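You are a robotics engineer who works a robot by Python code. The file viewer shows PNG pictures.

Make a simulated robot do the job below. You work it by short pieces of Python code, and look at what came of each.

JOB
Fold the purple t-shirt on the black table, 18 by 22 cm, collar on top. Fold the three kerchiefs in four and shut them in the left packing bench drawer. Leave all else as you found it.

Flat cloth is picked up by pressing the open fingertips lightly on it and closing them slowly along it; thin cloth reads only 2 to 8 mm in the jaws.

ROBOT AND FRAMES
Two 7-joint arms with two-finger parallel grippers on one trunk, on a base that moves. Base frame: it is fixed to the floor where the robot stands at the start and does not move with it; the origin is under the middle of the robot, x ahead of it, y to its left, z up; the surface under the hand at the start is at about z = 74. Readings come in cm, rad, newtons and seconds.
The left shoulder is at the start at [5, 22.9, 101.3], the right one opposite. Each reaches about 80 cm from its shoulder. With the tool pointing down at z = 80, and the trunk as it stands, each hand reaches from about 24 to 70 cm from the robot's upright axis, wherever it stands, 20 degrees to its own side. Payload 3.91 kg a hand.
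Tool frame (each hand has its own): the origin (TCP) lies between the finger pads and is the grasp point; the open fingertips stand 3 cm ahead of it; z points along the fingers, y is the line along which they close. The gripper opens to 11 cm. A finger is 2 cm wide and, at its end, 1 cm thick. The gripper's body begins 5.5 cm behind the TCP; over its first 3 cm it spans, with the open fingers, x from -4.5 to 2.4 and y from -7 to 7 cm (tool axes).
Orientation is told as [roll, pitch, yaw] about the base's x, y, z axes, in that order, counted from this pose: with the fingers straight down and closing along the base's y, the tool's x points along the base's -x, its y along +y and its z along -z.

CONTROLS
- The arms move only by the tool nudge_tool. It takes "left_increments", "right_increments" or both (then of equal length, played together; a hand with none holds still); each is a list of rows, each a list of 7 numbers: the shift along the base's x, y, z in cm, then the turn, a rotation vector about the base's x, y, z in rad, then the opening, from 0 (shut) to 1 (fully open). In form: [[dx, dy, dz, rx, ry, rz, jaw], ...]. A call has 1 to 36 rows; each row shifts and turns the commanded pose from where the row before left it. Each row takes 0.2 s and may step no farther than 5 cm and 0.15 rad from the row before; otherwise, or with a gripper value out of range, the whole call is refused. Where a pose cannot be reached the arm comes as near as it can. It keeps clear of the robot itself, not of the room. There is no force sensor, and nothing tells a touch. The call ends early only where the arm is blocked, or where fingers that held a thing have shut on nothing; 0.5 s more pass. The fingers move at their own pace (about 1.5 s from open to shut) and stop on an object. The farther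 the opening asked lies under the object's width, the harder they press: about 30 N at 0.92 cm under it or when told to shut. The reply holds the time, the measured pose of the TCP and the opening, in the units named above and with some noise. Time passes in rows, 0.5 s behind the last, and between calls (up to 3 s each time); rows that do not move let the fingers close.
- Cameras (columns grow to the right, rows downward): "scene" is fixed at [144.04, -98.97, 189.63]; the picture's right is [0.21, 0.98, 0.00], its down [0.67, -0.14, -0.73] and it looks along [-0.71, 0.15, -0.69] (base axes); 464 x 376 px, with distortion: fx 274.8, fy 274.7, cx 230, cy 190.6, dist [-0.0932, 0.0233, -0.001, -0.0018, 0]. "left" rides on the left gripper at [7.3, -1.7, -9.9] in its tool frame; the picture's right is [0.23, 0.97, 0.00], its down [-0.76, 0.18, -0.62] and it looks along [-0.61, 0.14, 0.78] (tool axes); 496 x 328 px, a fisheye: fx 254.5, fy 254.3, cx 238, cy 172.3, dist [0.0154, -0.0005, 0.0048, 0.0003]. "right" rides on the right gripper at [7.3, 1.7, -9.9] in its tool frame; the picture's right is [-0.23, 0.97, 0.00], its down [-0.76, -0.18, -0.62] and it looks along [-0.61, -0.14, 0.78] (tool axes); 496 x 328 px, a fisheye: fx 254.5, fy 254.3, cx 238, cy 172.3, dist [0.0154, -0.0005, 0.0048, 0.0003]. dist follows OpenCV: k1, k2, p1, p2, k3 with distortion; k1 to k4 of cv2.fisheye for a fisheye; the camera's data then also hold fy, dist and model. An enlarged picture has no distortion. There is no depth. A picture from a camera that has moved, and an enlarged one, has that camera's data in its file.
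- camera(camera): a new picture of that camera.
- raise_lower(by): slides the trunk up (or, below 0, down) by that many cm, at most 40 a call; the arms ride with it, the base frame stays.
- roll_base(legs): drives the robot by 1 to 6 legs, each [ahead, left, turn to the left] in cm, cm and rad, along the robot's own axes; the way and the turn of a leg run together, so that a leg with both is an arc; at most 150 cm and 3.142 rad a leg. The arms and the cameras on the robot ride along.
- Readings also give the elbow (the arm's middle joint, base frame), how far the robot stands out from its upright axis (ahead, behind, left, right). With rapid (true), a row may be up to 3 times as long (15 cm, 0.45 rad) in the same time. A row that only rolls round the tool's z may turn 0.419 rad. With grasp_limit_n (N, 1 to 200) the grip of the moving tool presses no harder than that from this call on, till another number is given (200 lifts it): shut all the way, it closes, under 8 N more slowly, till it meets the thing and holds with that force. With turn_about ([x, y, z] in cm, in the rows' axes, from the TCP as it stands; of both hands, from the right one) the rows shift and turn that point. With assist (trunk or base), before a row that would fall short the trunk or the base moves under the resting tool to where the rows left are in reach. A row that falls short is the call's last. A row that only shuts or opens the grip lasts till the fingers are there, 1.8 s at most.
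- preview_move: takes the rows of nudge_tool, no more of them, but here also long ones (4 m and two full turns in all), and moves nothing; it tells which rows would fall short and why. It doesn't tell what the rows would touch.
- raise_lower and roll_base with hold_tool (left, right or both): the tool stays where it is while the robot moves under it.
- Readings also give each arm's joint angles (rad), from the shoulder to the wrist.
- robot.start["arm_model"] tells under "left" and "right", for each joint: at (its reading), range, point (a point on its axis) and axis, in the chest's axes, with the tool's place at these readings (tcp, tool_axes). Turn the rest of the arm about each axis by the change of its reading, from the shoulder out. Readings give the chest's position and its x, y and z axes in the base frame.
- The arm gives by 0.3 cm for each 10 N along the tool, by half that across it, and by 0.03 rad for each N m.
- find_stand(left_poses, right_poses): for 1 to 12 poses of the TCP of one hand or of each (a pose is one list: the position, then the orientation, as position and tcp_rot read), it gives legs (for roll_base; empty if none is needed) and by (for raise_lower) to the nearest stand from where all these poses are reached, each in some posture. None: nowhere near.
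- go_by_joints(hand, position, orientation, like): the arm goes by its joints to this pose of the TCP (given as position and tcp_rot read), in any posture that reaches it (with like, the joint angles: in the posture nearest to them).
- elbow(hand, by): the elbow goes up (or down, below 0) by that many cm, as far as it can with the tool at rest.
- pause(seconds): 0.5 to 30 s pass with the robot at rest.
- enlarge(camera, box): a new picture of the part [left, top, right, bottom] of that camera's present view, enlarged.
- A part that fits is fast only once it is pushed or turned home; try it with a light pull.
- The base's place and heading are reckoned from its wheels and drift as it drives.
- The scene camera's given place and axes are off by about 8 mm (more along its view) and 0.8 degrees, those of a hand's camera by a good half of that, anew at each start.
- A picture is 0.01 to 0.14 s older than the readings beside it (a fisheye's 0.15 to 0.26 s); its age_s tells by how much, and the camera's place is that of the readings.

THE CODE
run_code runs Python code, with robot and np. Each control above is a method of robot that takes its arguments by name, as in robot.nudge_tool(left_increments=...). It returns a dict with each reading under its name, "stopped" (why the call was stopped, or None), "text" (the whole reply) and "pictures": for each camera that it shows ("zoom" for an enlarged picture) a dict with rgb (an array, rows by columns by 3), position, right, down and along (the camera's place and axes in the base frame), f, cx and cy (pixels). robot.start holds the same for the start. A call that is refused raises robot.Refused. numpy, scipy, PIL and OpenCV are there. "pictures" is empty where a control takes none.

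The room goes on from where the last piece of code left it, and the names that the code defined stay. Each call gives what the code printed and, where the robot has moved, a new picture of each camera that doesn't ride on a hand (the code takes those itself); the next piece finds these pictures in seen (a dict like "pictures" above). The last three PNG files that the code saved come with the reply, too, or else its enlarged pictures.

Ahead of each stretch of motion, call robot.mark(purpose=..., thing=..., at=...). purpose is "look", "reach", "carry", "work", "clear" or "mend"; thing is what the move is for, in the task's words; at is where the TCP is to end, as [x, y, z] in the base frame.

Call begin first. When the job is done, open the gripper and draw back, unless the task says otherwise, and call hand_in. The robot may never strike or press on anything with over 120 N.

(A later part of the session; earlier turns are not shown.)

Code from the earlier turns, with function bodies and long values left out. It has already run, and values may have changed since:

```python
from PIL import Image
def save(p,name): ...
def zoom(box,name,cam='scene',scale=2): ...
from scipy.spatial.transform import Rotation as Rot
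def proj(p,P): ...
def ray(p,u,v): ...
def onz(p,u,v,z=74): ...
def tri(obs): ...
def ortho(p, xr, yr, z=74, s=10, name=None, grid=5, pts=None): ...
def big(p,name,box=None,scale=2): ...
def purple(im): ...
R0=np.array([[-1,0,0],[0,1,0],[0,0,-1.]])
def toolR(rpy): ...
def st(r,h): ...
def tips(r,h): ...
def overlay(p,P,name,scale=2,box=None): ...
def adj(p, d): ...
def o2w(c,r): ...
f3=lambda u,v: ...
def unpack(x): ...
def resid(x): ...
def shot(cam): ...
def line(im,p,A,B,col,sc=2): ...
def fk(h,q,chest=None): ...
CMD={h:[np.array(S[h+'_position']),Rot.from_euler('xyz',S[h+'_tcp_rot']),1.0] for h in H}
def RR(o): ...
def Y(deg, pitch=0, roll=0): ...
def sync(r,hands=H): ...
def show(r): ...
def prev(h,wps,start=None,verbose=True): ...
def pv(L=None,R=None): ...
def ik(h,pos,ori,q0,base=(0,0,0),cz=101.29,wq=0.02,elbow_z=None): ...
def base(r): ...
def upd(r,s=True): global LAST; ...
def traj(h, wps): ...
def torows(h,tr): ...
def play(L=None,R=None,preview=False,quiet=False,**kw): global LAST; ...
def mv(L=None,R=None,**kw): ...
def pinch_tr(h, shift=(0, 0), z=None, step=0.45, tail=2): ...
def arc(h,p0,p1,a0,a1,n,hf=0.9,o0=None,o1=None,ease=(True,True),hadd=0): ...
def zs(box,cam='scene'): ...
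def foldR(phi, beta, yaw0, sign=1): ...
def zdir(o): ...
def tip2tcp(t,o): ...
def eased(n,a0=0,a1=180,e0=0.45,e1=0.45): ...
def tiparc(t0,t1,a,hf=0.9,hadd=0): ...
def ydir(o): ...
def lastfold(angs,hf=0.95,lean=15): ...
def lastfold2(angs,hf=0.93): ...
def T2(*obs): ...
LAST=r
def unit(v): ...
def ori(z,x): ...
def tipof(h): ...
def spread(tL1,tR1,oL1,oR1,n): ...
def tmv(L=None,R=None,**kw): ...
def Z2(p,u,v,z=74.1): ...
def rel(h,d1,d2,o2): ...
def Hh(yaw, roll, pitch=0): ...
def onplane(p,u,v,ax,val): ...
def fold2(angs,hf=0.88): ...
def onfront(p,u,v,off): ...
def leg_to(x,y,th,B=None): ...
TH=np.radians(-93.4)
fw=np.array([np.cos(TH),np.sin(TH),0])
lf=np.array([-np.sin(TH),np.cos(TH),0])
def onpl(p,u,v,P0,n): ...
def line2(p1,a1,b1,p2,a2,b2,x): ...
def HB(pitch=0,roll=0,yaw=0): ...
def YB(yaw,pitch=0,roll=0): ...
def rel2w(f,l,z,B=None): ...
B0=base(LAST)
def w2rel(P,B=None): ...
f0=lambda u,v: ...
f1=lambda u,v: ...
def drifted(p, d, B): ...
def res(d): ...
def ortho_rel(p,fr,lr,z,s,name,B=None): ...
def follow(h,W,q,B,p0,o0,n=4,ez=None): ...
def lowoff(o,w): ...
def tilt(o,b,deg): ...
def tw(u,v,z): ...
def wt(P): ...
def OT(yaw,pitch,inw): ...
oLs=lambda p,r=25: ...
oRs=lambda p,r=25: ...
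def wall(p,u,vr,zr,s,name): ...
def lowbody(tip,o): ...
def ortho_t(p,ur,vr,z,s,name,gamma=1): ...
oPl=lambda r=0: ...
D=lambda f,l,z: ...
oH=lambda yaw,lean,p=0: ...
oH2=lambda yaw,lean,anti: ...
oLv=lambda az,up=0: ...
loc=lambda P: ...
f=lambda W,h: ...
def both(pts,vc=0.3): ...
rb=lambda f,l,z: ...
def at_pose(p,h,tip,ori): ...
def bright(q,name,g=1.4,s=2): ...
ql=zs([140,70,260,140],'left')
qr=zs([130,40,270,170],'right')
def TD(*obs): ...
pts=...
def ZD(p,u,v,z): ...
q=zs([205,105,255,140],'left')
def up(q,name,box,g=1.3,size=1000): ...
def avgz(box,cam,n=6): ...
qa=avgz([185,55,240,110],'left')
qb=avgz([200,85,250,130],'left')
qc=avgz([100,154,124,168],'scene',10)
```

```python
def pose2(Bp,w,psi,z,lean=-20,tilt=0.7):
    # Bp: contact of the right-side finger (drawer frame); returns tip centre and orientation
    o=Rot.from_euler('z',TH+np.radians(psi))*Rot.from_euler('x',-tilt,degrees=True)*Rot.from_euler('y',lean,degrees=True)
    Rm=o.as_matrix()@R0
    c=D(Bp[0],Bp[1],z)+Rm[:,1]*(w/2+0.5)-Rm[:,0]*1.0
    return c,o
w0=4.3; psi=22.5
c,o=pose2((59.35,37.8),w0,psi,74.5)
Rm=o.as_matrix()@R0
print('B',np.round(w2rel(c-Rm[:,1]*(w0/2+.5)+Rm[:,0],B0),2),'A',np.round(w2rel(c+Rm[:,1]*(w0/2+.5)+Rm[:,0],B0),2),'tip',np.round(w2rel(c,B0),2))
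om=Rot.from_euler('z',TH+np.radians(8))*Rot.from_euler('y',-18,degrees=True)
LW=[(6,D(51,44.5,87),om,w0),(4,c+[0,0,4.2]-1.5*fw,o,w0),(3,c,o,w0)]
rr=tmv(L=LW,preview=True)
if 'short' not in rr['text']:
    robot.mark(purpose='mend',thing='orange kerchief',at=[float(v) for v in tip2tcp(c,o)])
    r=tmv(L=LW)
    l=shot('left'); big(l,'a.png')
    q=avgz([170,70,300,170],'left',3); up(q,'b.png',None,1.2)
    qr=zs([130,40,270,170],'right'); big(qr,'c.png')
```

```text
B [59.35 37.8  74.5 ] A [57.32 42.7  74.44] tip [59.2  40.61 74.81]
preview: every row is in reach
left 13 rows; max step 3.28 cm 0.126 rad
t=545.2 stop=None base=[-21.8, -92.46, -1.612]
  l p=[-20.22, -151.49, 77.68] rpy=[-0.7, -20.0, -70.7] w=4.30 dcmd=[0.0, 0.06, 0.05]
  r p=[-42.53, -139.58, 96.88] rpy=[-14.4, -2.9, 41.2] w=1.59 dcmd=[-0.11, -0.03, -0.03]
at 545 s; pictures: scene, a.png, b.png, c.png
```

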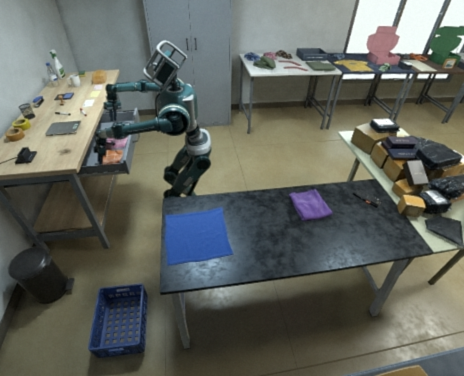

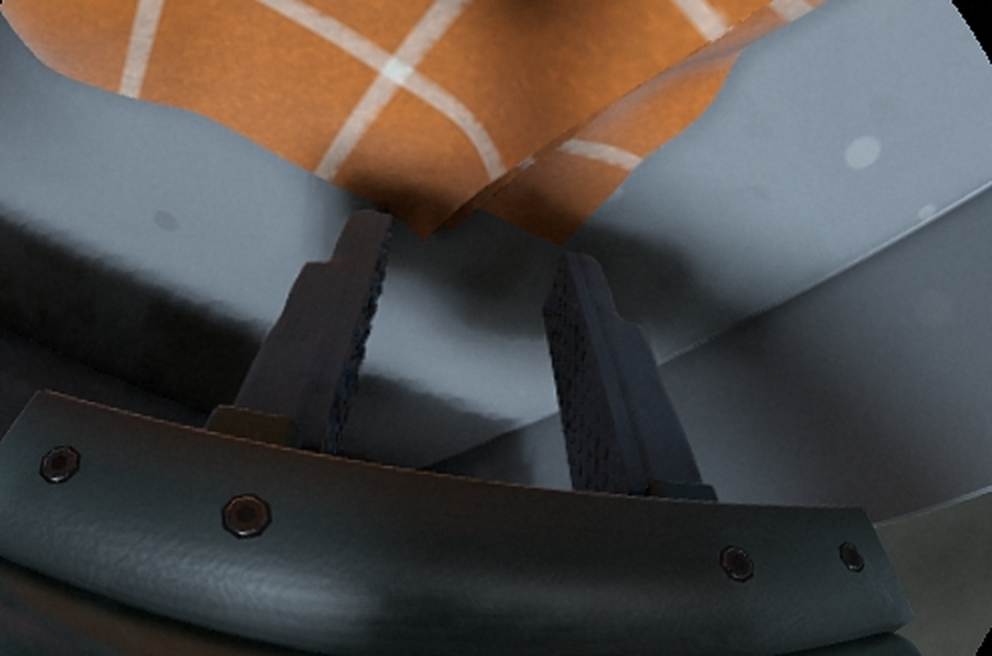

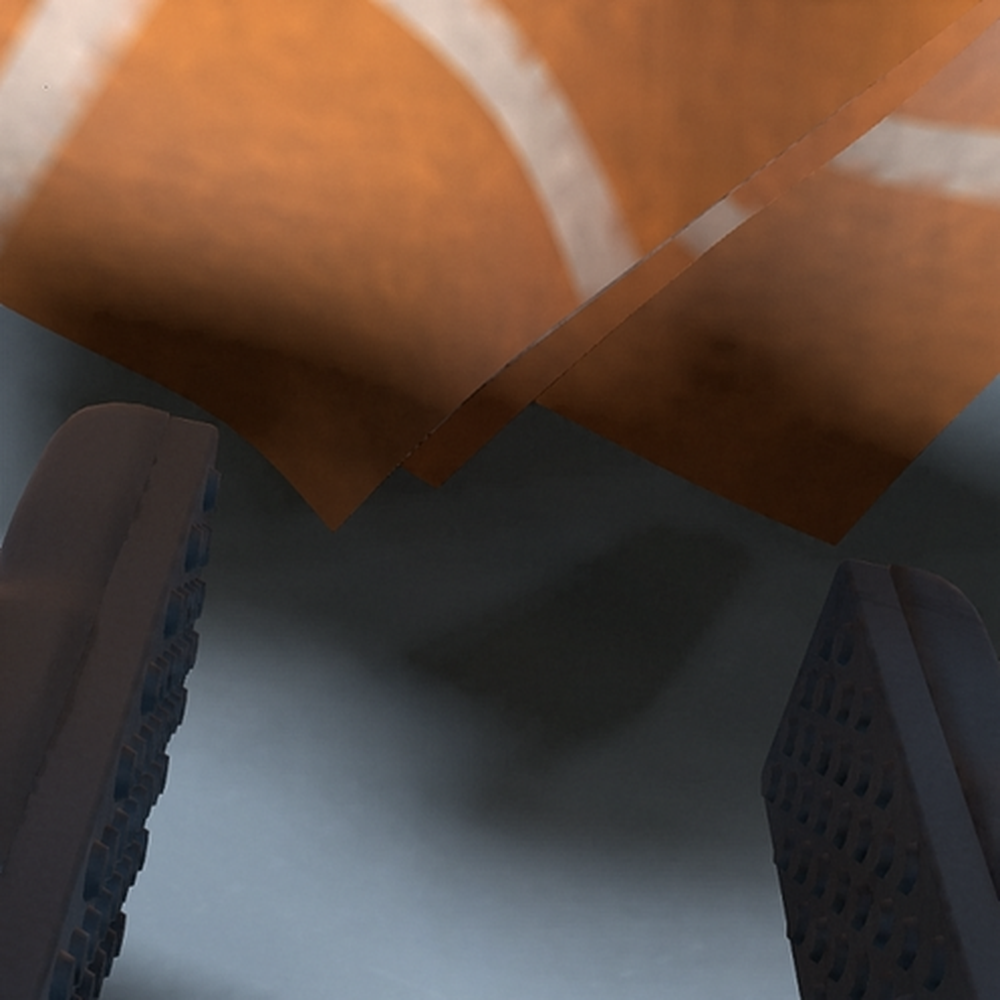

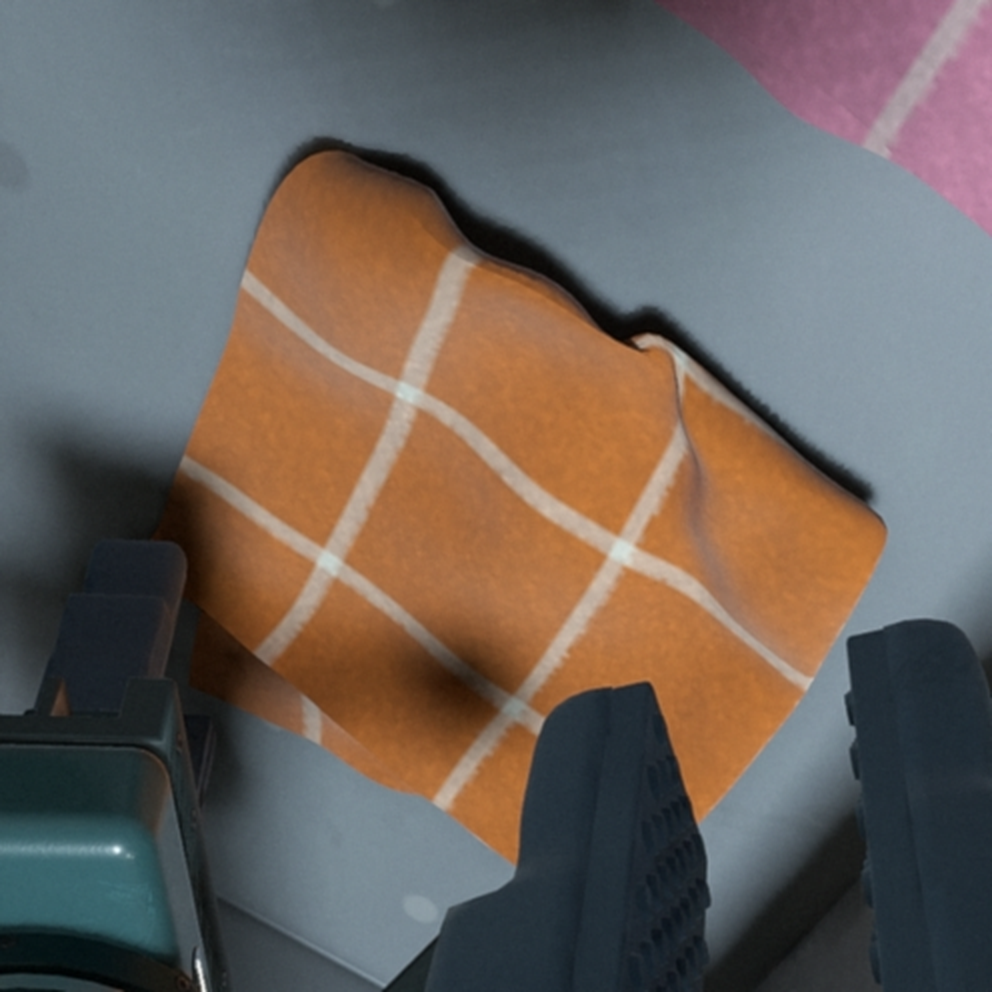

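```python
print(q['rgb'].shape)
k=q['rgb'].shape[1]*2/1000
s=lambda u,v:(u*k,v*k)
print('low corner',*TD((ql,879,590),(q,*s(836,545))))
print('L2 corner',*TD((ql,790,665),(q,*s(440,487))))
print('L1 corner',*TD((ql,773,700),(q,*s(334,530))))
print('spot',*TD((ql,898,190),(l,862,152)))
for z in (72.8,73.1):
    print(z,[ (n,ZD(q,*s(u,v),z+dz).tolist()) for n,(u,v,dz) in dict(lowc=(836,545,.1),lowe=(535,403,.1),lowh=(1000,378,.1),L2c=(440,487,.2),L2e=(403,465,.2),L1e=(200,405,.3),L1e2=(0,303,.3)).items()])
T=tips(LAST,'left'); print(np.round([w2rel(t,B0) for t in T],2))
uv=proj(q,T)*2/k; print(np.round(uv))
# finger near edges seen in the picture, put on the tip plane
P,Rm,w=st(LAST,'left')
def on_tip_plane(p,u,v):
    a=np.array(p['position']); b=onz(p,u/2-0.25,v/2-0.25,70.); d=b-a; t=((P+3*Rm[:,2]-a)@Rm[:,2])/(d@Rm[:,2]); X=a+t*d; return np.round(Rm.T@(X-P),2),np.round(w2rel(X,B0),2)
for (u,v) in [(217,425),(165,412),(100,404),(845,560),(890,564),(945,580)]: print(on_tip_plane(q,*s(u,v)))
```

```text
(496, 496, 3)
low corner [58.4 43.1 73.1] [0.07 0.07]
L2 corner [60.  40.3 73.1] [0.05 0.05]
L1 corner [60.5 39.7 73.6] [0.04 0.04]
spot [50.  46.8 72.9] [0.09 0.09]
72.8 [('lowc', [58.71, 43.34, 72.9]), ('lowe', [59.03, 40.5, 72.9]), ('lowh', [56.64, 43.07, 72.9]), ('L2c', [60.18, 40.35, 73.0]), ('L2e', [60.16, 39.99, 73.0]), ('L1e', [60.54, 38.37, 73.1]), ('L1e2', [60.58, 36.75, 73.1])]
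73.1 [('lowc', [58.48, 43.13, 73.2]), ('lowe', [58.79, 40.36, 73.2]), ('lowh', [56.47, 42.86, 73.2]), ('L2c', [59.9, 40.22, 73.3]), ('L2e', [59.89, 39.87, 73.3]), ('L1e', [60.25, 38.29, 73.4]), ('L1e2', [60.3, 36.71, 73.4])]
[[60.83 38.99 75.23]
 [59.1  38.26 74.54]
 [59.48 37.34 74.55]
 [61.22 38.07 75.24]
 [59.19 42.96 75.18]
 [57.46 42.24 74.49]
 [57.08 43.16 74.48]
 [58.81 43.89 75.17]]
[[205. 667.]
 [238. 418.]
 [ 90. 387.]
 [ 70. 641.]
 [758. 773.]
 [842. 545.]
 [975. 573.]
 [880. 796.]]
(array([ 0.92, -2.29,  3.  ]), array([59.22, 38.16, 74.57]))
(array([ 0.94, -2.64,  3.  ]), array([59.34, 37.83, 74.57]))
(array([ 0.9 , -3.08,  3.  ]), array([59.54, 37.44, 74.59]))
(array([0.89, 2.2 , 3.  ]), array([57.53, 42.33, 74.53]))
(array([0.93, 2.53, 3.  ]), array([57.37, 42.61, 74.51]))
(array([0.9 , 2.96, 3.  ]), array([57.24, 43.02, 74.52]))
at 545 s; pictures: none, as the robot has not moved
```

```python
Bp=np.array([59.6,37.7])
c,o=pose2(Bp,w0,psi,72.9)
r=tmv(L=[(4,c,o,w0)])
print(np.round(w2rel(tipof('left'),B0),2), [np.round(np.array(robot.pause(seconds=0.5)['left_position'])-CMD['left'][0],2) for _ in range(1)])
q=avgz([170,70,300,170],'left',3); up(q,'b.png',None,2.2)
qr=zs([130,60,220,150],'right'); up(qr,'c.png',None,1.6)
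```

```text
t=546.3 stop=None base=[-21.8, -92.46, -1.612]
  l p=[-20.34, -151.79, 76.17] rpy=[-0.8, -20.1, -70.7] w=4.30 dcmd=[-0.0, -0.0, 0.14]
  r p=[-42.54, -139.56, 96.91] rpy=[-14.4, -2.9, 41.2] w=1.59 dcmd=[-0.12, -0.01, 0.0]
[59.45 40.51 73.21] [array([-0.01,  0.01,  0.13])]
at 547 s; pictures: scene, b.png, c.png
```

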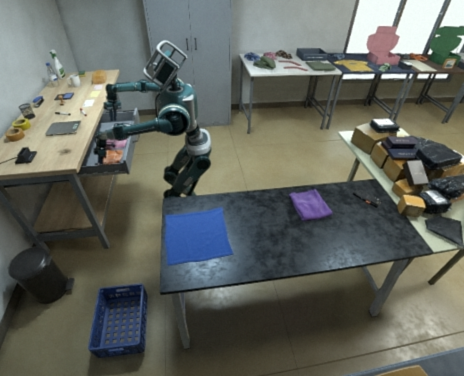

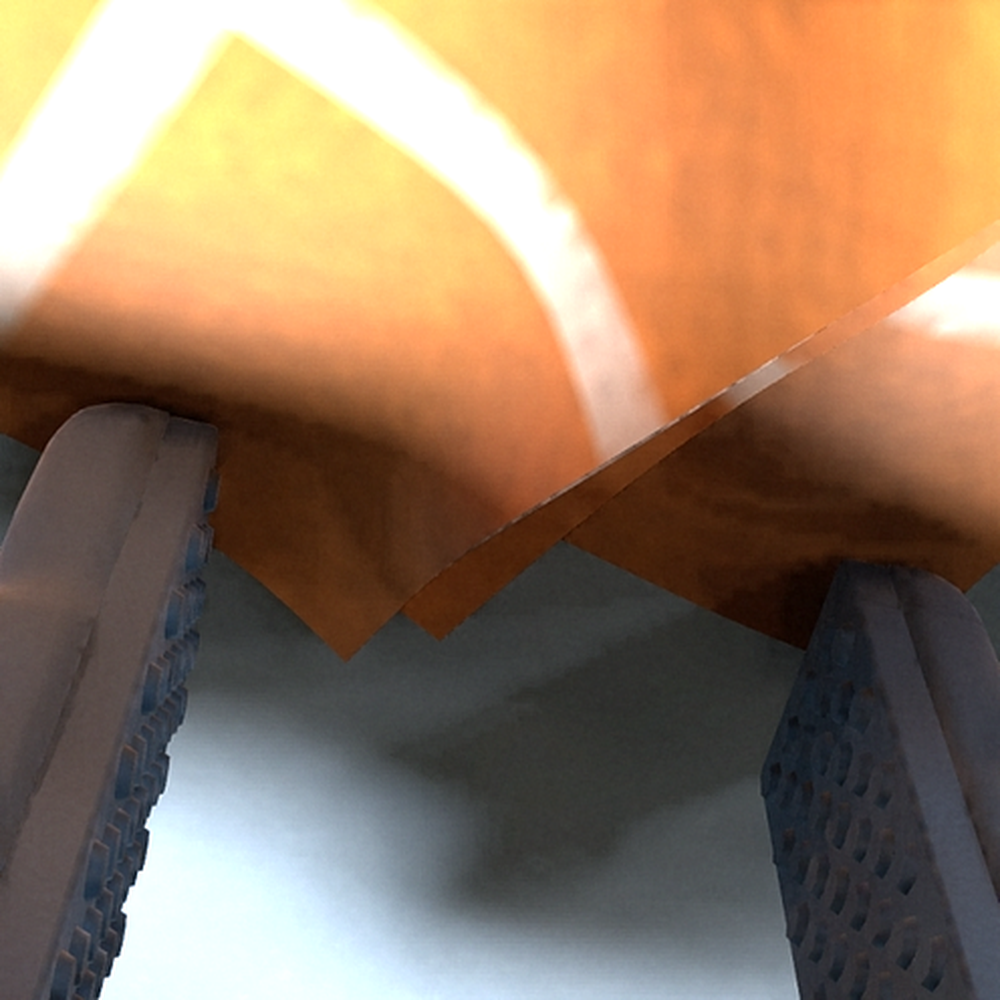

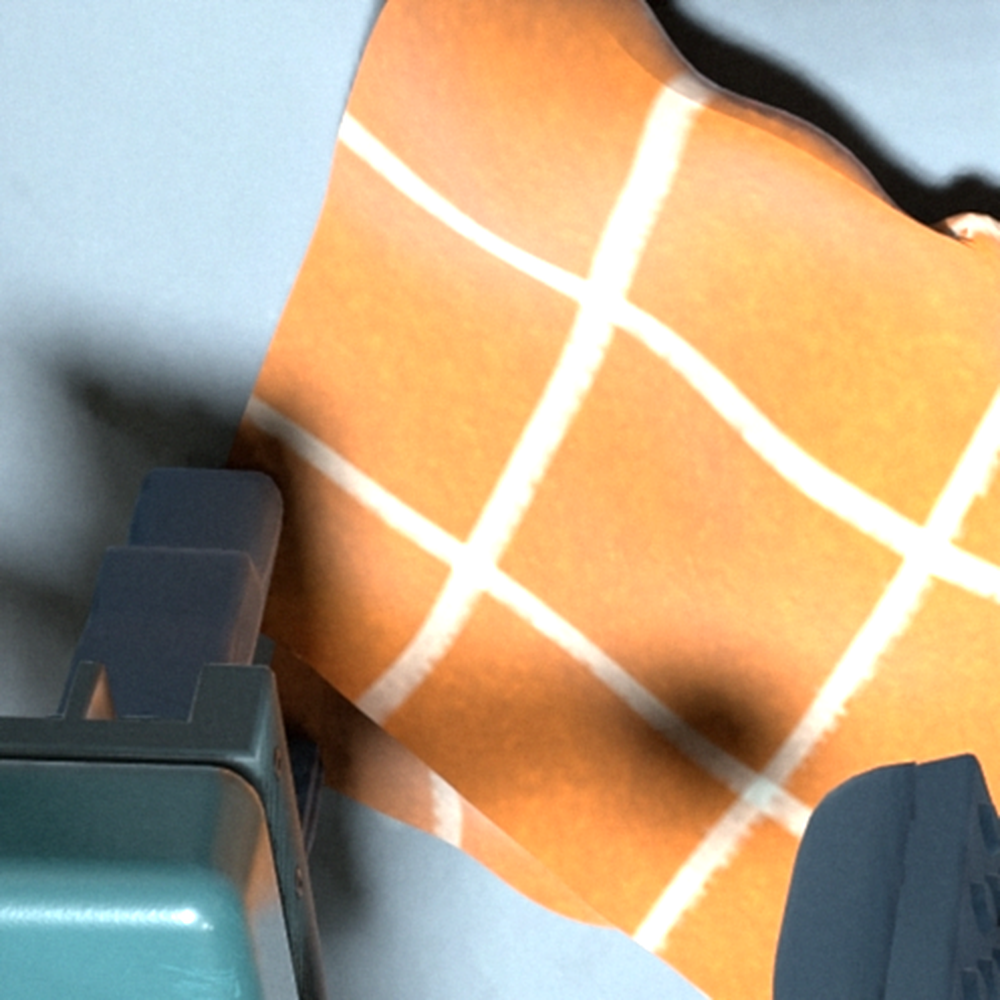

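```python
def slide(d0,d1,n,z=72.82):
    tr=[]
    for d in np.linspace(d0,d1,n+1)[1:]:
        w=w0-d; c,o=pose2(Bp+[0,d*1.05],w,psi,z); tr.append((tip2tcp(c,o),o,w/11))
    return tr
r=play(L=slide(0,1.26,3))
q=avgz([170,70,300,170],'left',3); up(q,'b.png',None,2.0)
qr=zs([130,40,270,170],'right'); big(qr,'c.png')
```

```text
t=547.8 stop=None base=[-21.8, -92.46, -1.612]
  l p=[-19.65, -152.03, 76.13] rpy=[-1.0, -19.7, -70.7] w=3.01 dcmd=[-0.04, 0.04, 0.17]
  r p=[-42.54, -139.56, 96.89] rpy=[-14.4, -2.9, 41.2] w=1.59 dcmd=[-0.12, -0.01, -0.02]
at 548 s; pictures: scene, b.png, c.png
```

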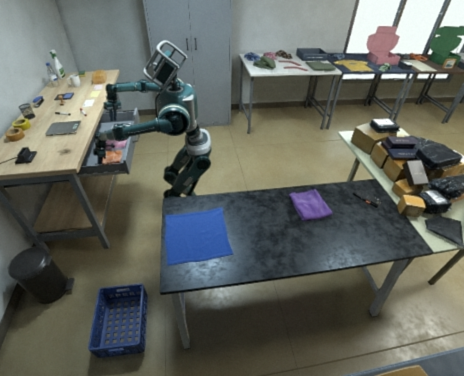

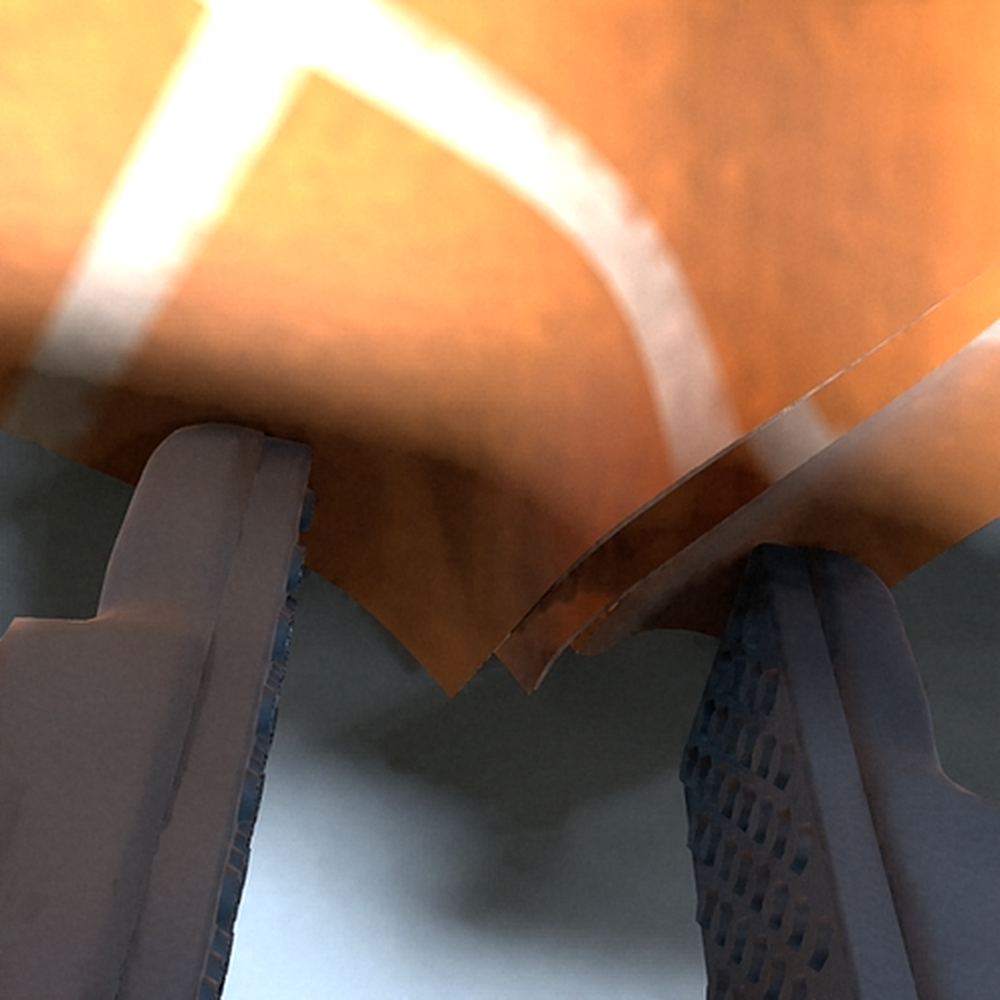

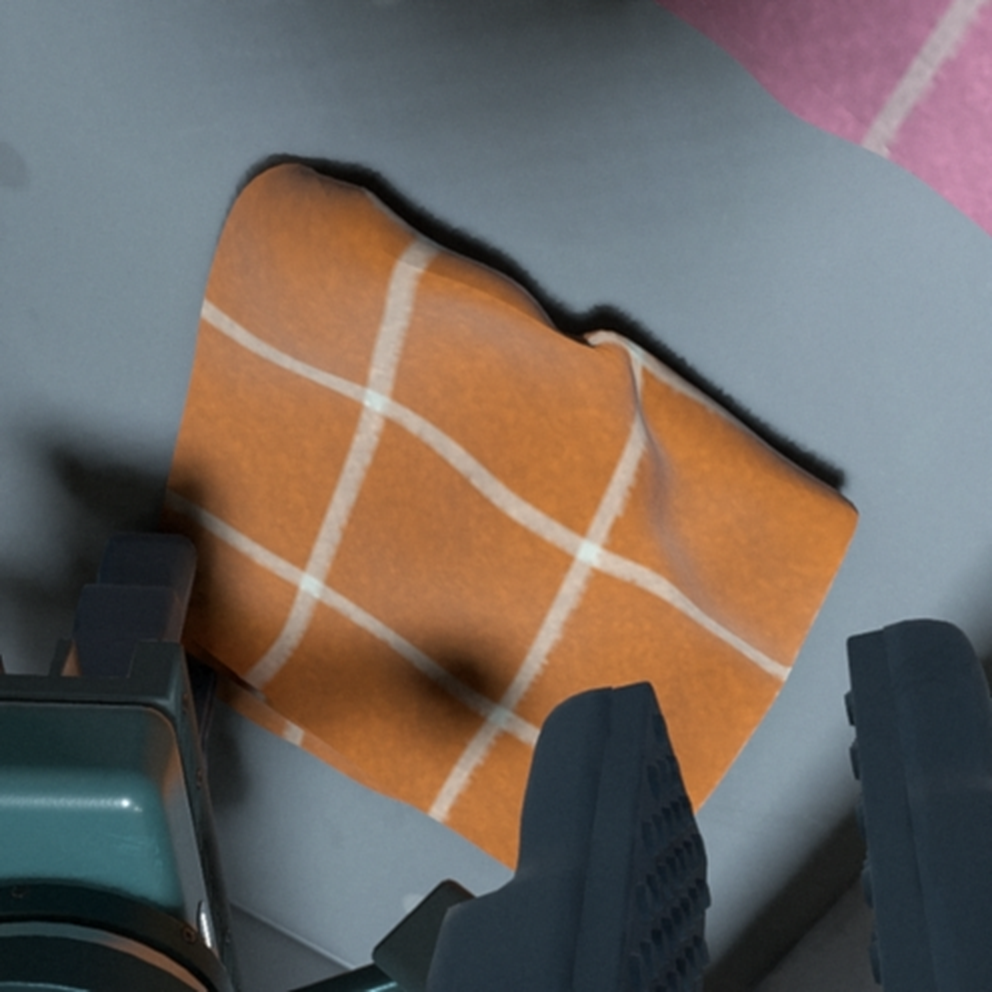

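```python
c=tipof('left'); o=CMD['left'][1]
o2=Rot.from_euler('z',TH+np.radians(60))*Rot.from_euler('y',-5,degrees=True)
LW=[(3,c+[0,0,3.5]-0.8*fw,o,3.05),(7,D(52,42,82),o2,6.0)]
rr=tmv(L=LW,preview=True)
if 'short' not in rr['text']:
    r=tmv(L=LW)
    l=shot('left'); big(l,'a.png')
    qr=zs([130,40,270,170],'right'); big(qr,'c.png')
    qs=zs([100,145,126,168]); big(qs,'b.png')
```

```text
preview: every row is in reach
left 10 rows; max step 1.45 cm 0.100 rad
t=550.3 stop=None base=[-21.8, -92.46, -1.612]
  l p=[-18.31, -145.24, 84.99] rpy=[-0.2, -4.9, -33.3] w=5.98 dcmd=[0.02, 0.04, 0.0]
  r p=[-42.54, -139.57, 96.89] rpy=[-14.4, -2.9, 41.2] w=1.59 dcmd=[-0.12, -0.02, -0.02]
at 550 s; pictures: scene, a.png, c.png, b.png
```

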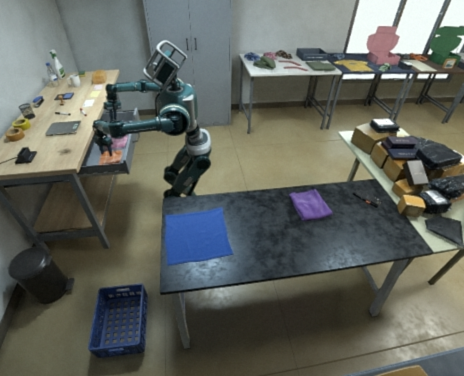

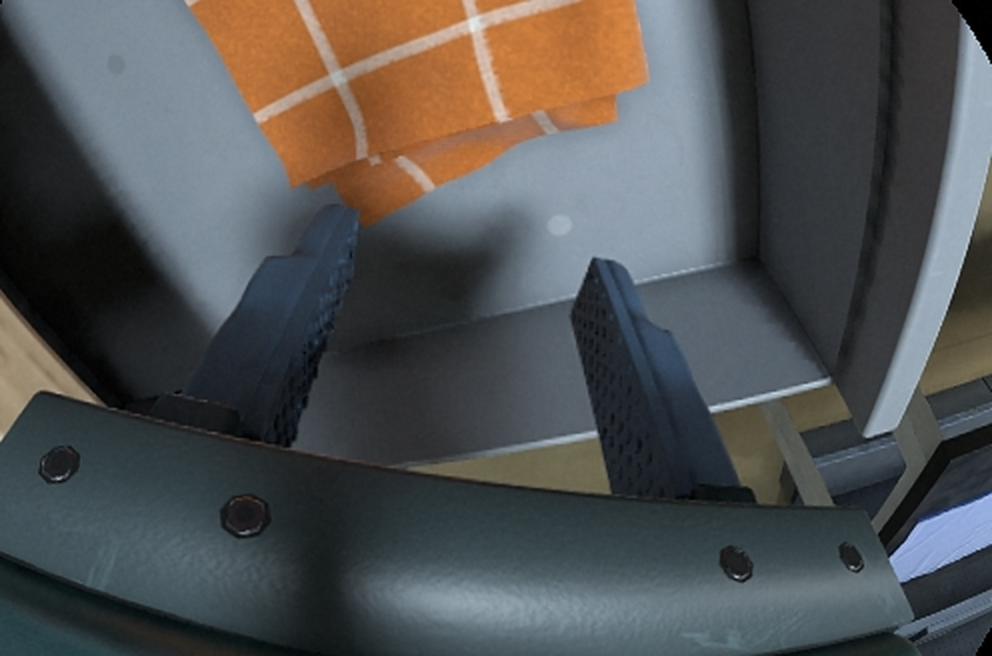

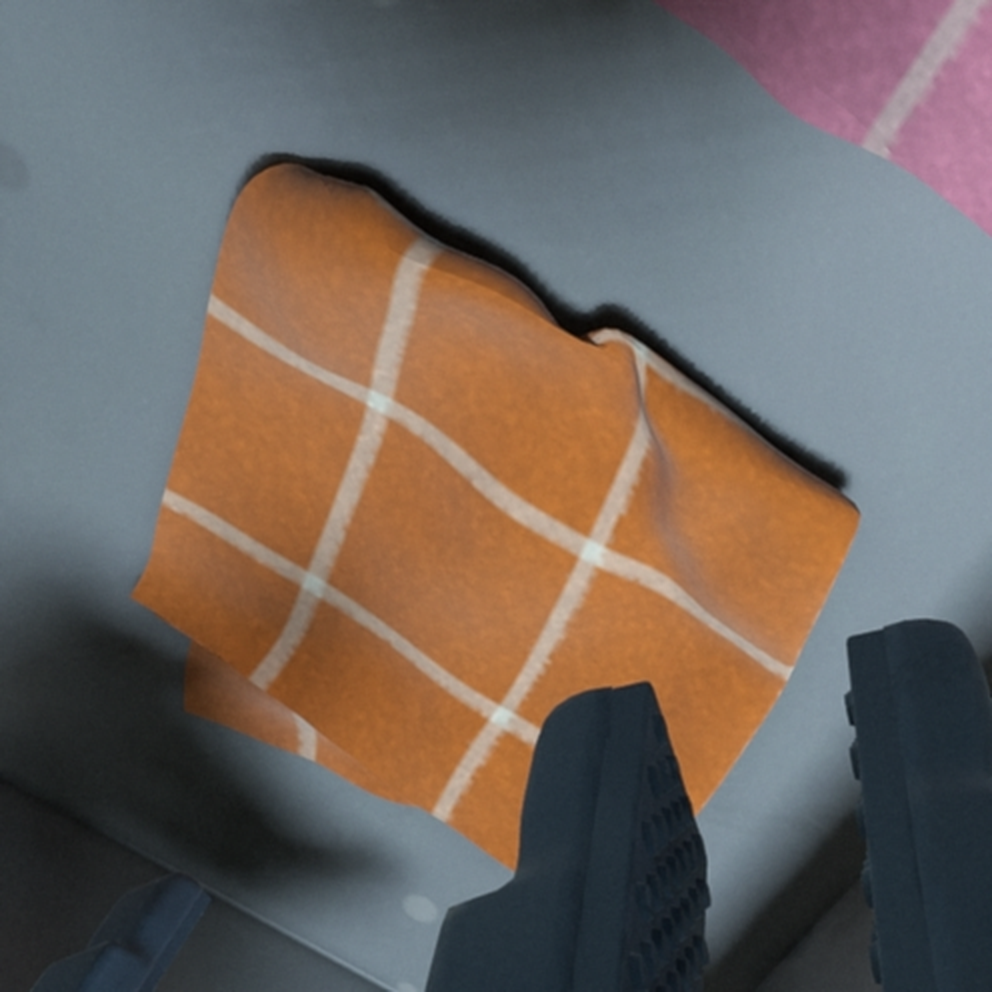

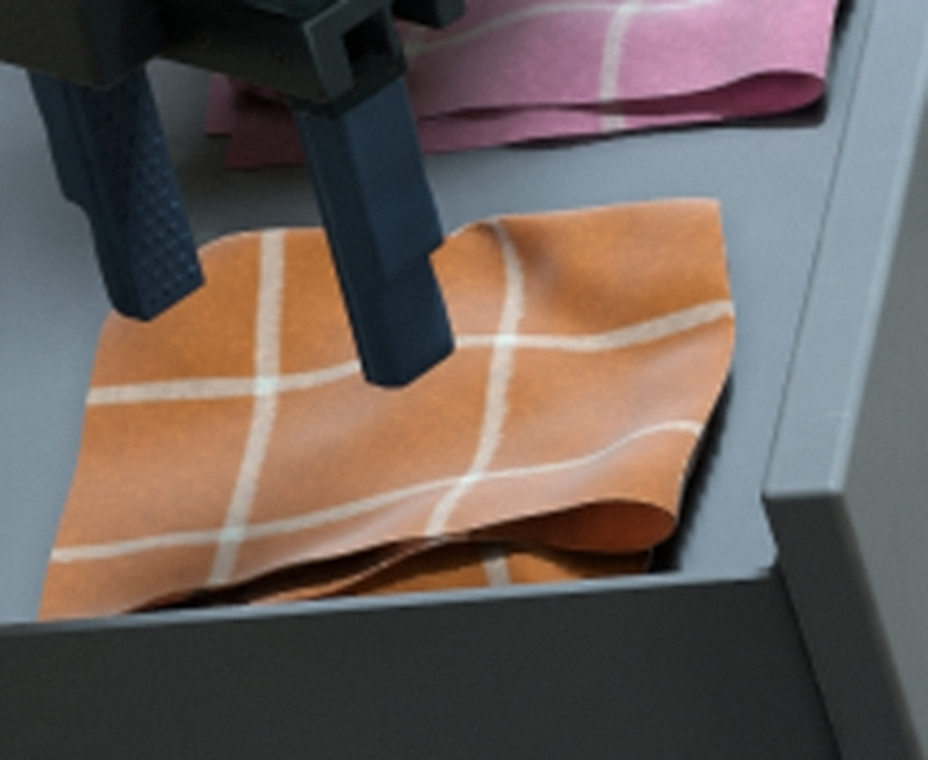

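```python
q=avgz([130,10,340,130],'left',3); up(q,'a.png',None,1.1,992)
print(q['rgb'].shape)
ortho_rel(l,(40,64),(34,50),73.2,40,'b.png',B0)
print('low corner',ZD(qr,185,707,73.2),'L1',ZD(qr,133,596,73.5))
```

```text
(496, 496, 3)
low corner [57.97 43.98 73.2 ] L1 [60.08 40.9  73.5 ]
at 550 s; pictures: a.png, b.png
```

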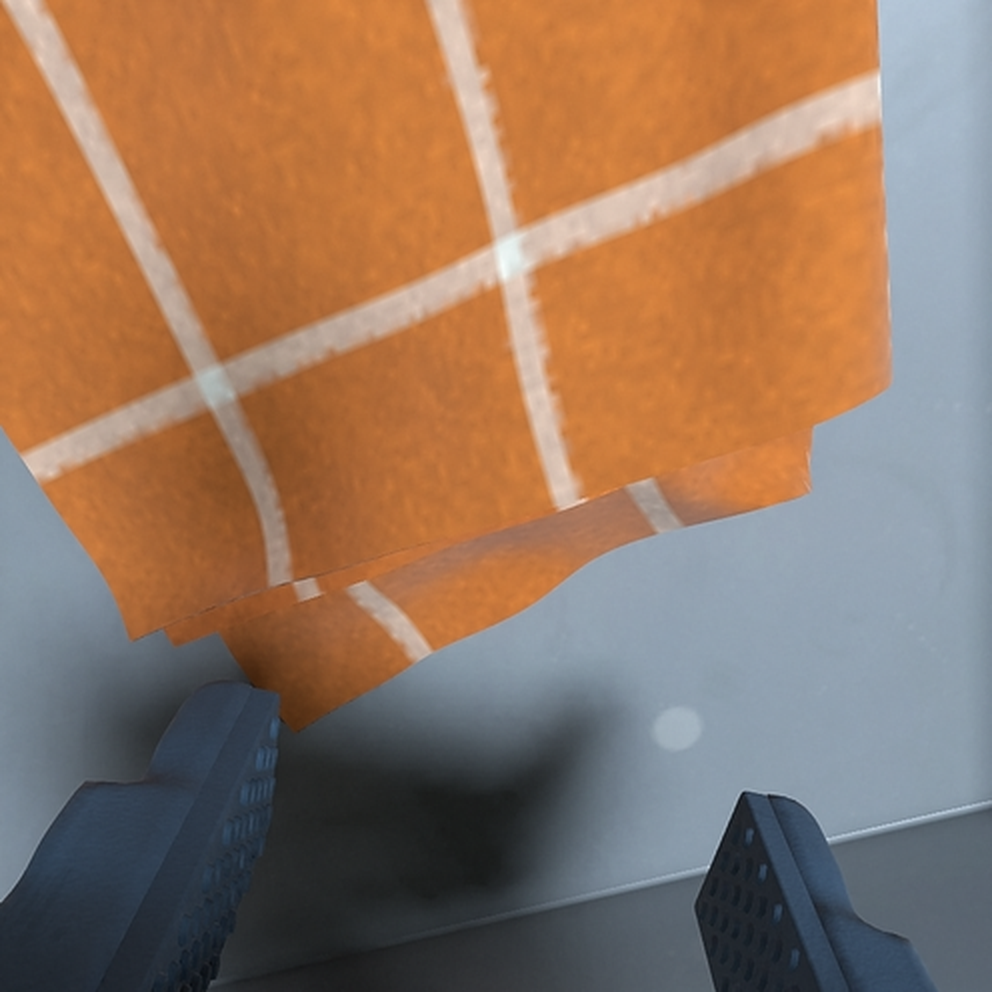

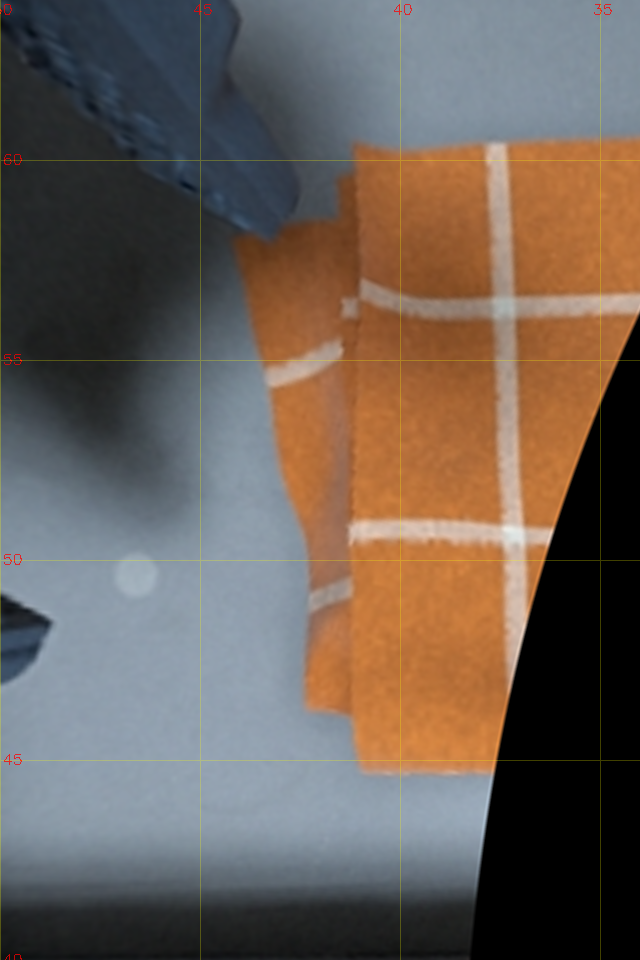

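```python
oP=YB(180,-4,0)
RW=[(4,D(51.5,24,86),YB(165,-6,5),2.6),(5,D(53.4,27.3,77),oP,2.6)]
LW=[(4,D(48,48,90),YB(27,-6,-3),4.5),(8,D(42,54,97),YB(-30,-10,-15),2.6)]
RW=[(3,tipof('right')+[0,0,0],YB(150,-7,9),2.0)]+RW
rr=tmv(L=LW,R=RW,preview=True)
if 'short' not in rr['text']:
    robot.mark(purpose='mend',thing='orange kerchief',at=[float(v) for v in tip2tcp(D(53.4,27.3,73.0),oP)])
    r=tmv(L=LW,R=RW)
    r_=shot('right'); big(r_,'a.png')
    l=shot('left'); ql=zs([100,30,260,150],'left'); big(ql,'c.png')
    ortho_rel(r_,(42,64),(16,44),73.6,35,'b.png',B0)
```

```text
preview: every row is in reach
left 12 rows; max step 3.38 cm 0.146 rad
right 12 rows; max step 3.52 cm 0.091 rad
t=553.1 stop=None base=[-21.8, -92.46, -1.612]
  l p=[-4.76, -135.63, 99.91] rpy=[-8.3, -16.1, -121.2] w=2.58 dcmd=[-0.02, 0.04, 0.06]
  r p=[-32.99, -145.7, 79.97] rpy=[-0.1, 4.1, 86.6] w=2.48 dcmd=[-0.14, 0.04, -0.02]
at 553 s; pictures: scene, a.png, c.png, b.png
```

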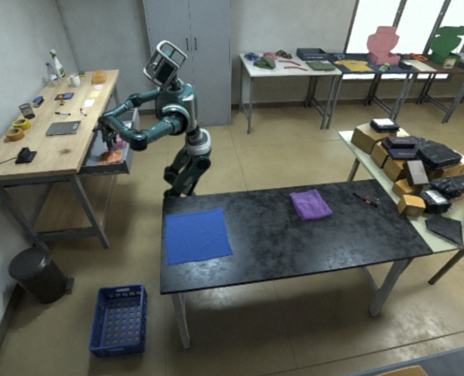

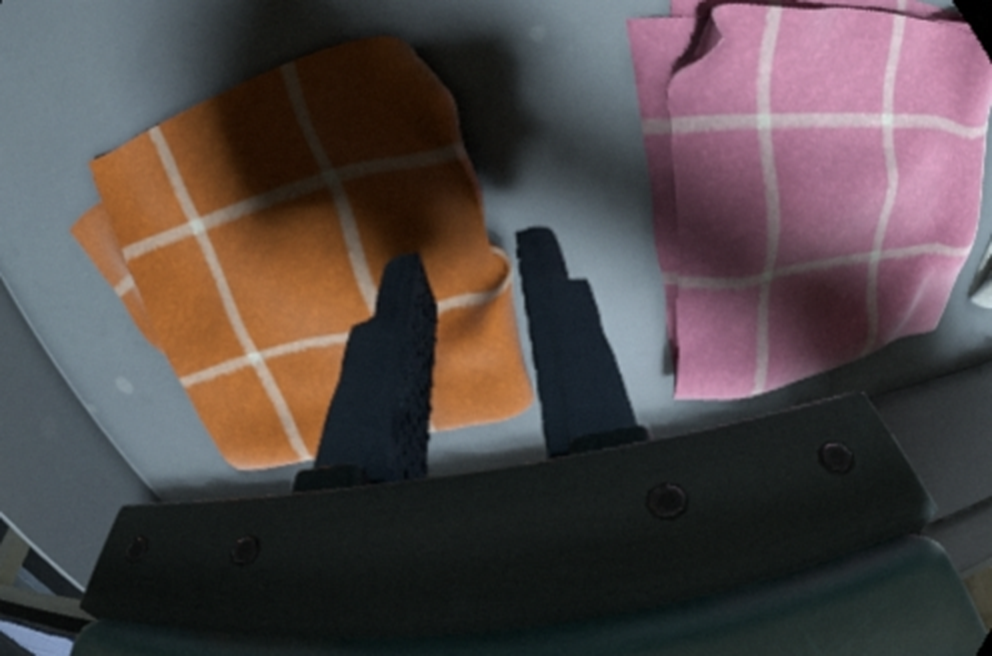

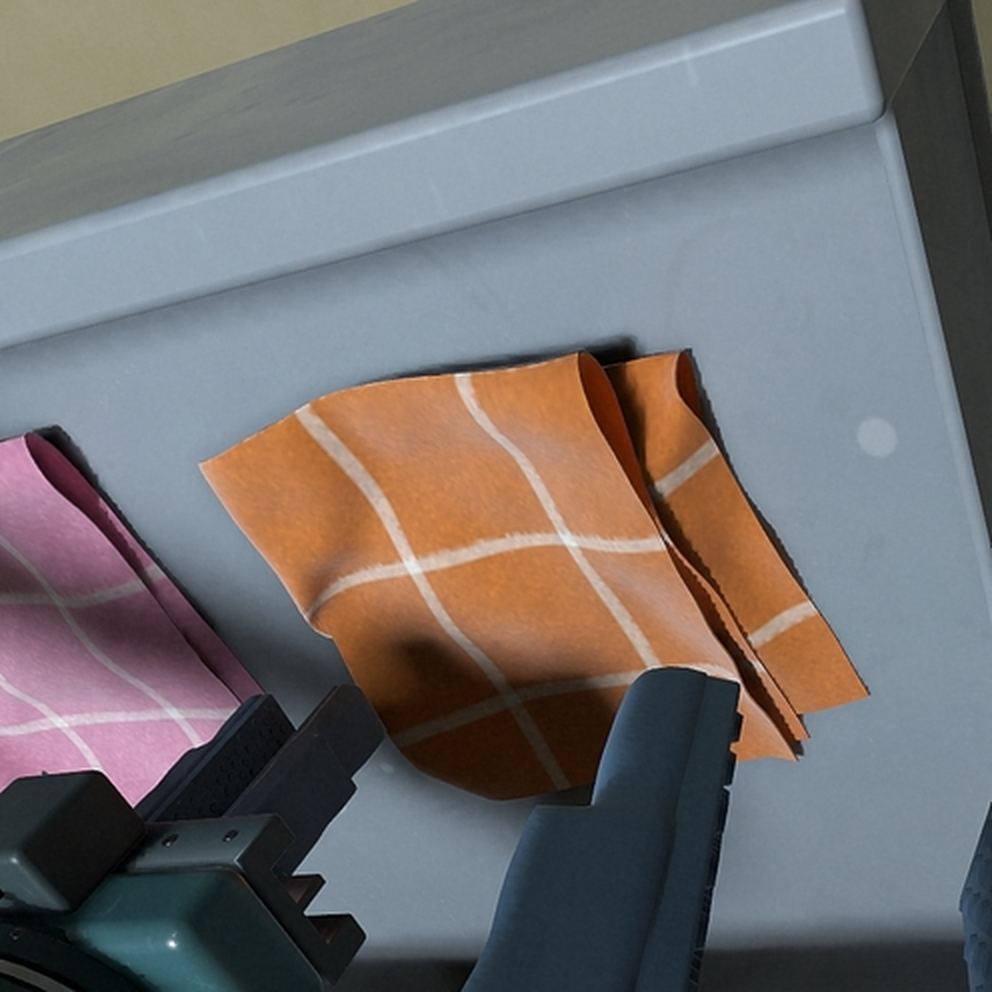

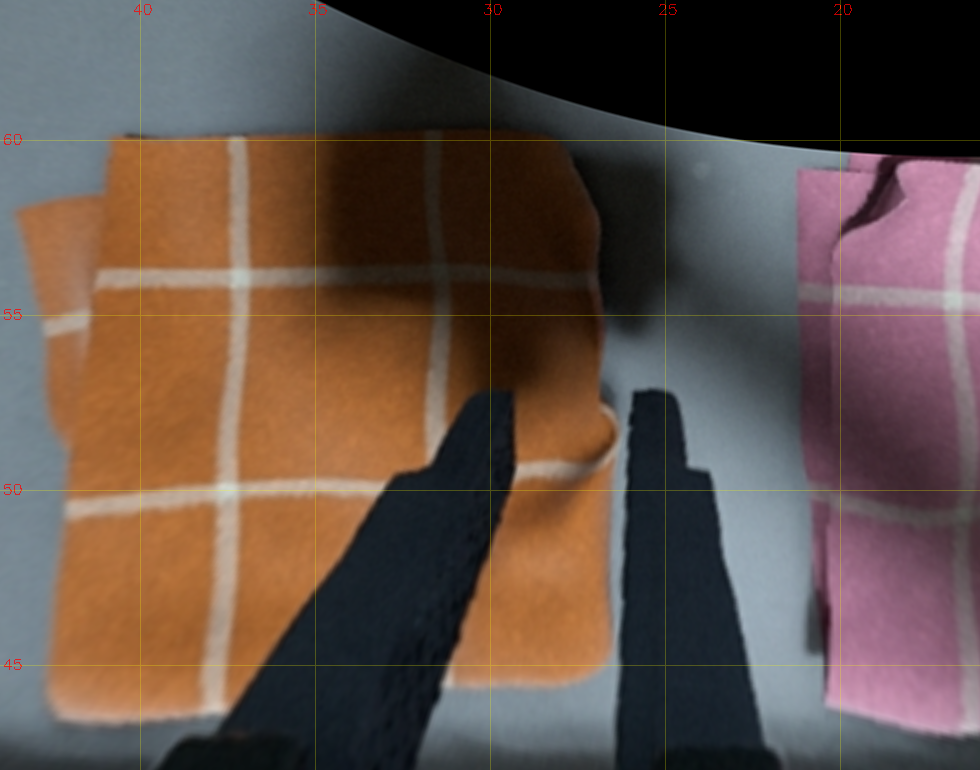

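```python
oP=YB(180,-4,5)
r=tmv(R=[(5,D(53.4,27.55,73.05),oP,2.6)])
q=avgz([170,70,320,190],'right',2); up(q,'a.png',None,2.0)
ql=zs([130,70,220,150],'left'); up(ql,'b.png',None,1.4)
```

```text
t=554.6 stop=None base=[-21.8, -92.46, -1.612]
  l p=[-4.76, -135.64, 99.87] rpy=[-8.3, -16.0, -120.9] w=2.58 dcmd=[-0.02, 0.03, 0.02]
  r p=[-32.96, -145.71, 76.01] rpy=[-5.0, 4.1, 86.4] w=2.48 dcmd=[-0.1, 0.03, -0.02]
at 555 s; pictures: scene, a.png, b.png
```

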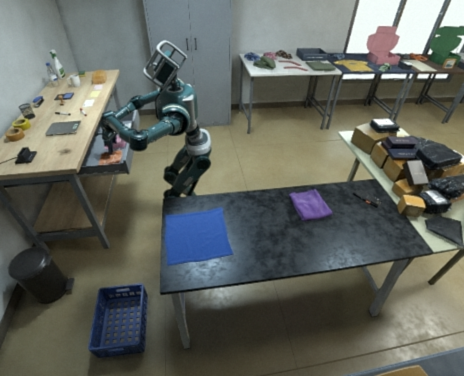

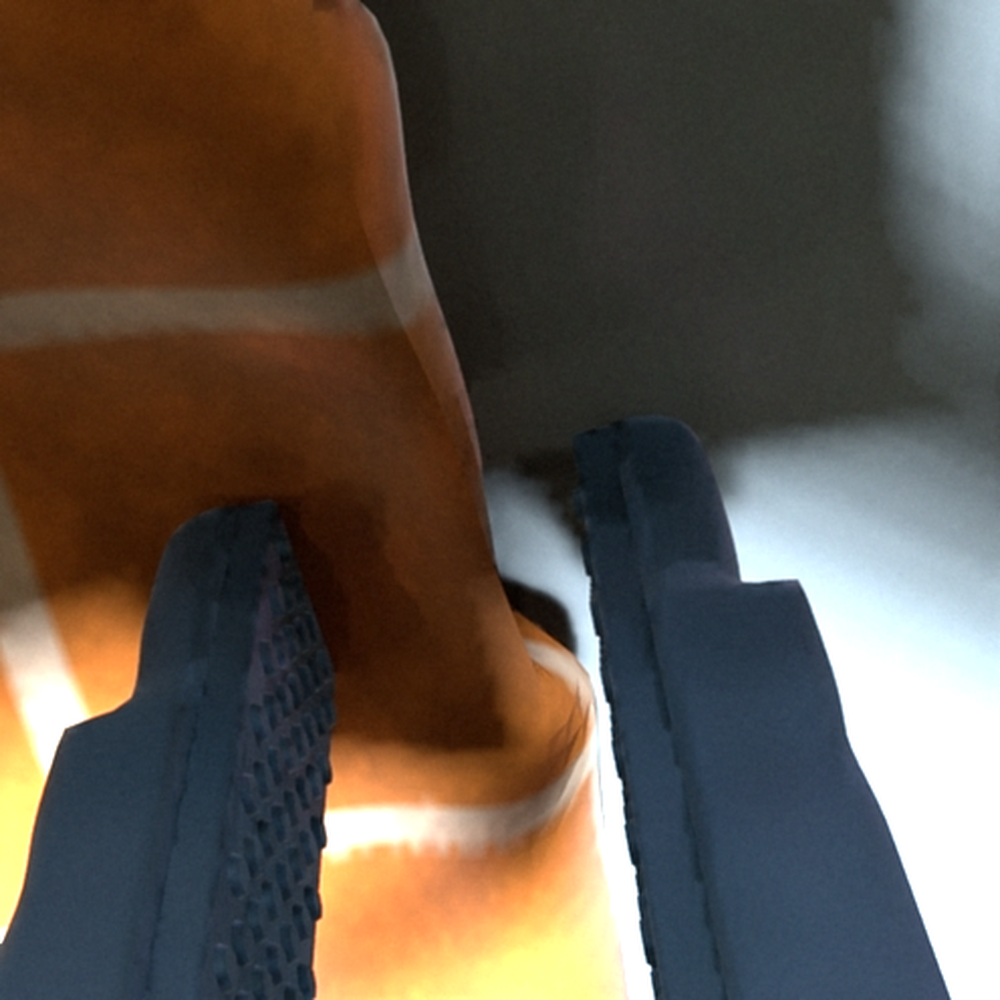

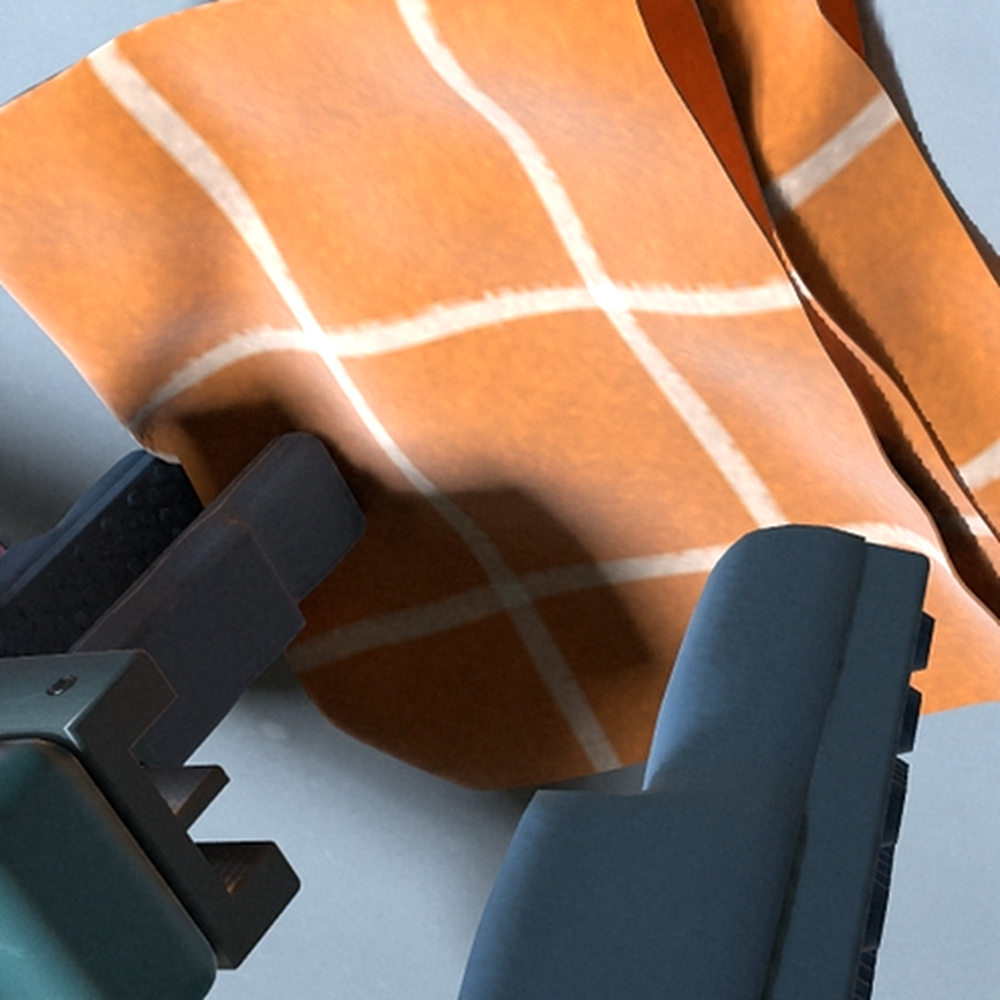

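```python
r=play(R=pinch_tr('right',shift=lf[:2],z=CMD['right'][0][2]-0.15))
q=avgz([170,70,320,190],'right',2); up(q,'a.png',None,2.0)
ql=zs([100,30,260,150],'left'); up(ql,'b.png',None,1.2)
```

```text
t=555.9 stop=None base=[-21.8, -92.46, -1.612]
  l p=[-4.76, -135.62, 99.88] rpy=[-8.3, -16.0, -120.9] w=2.58 dcmd=[-0.02, 0.05, 0.03]
  r p=[-31.9, -145.8, 75.97] rpy=[-5.1, 4.3, 86.3] w=0.37 dcmd=[-0.13, 0.0, 0.09]
at 556 s; pictures: scene, a.png, b.png
```

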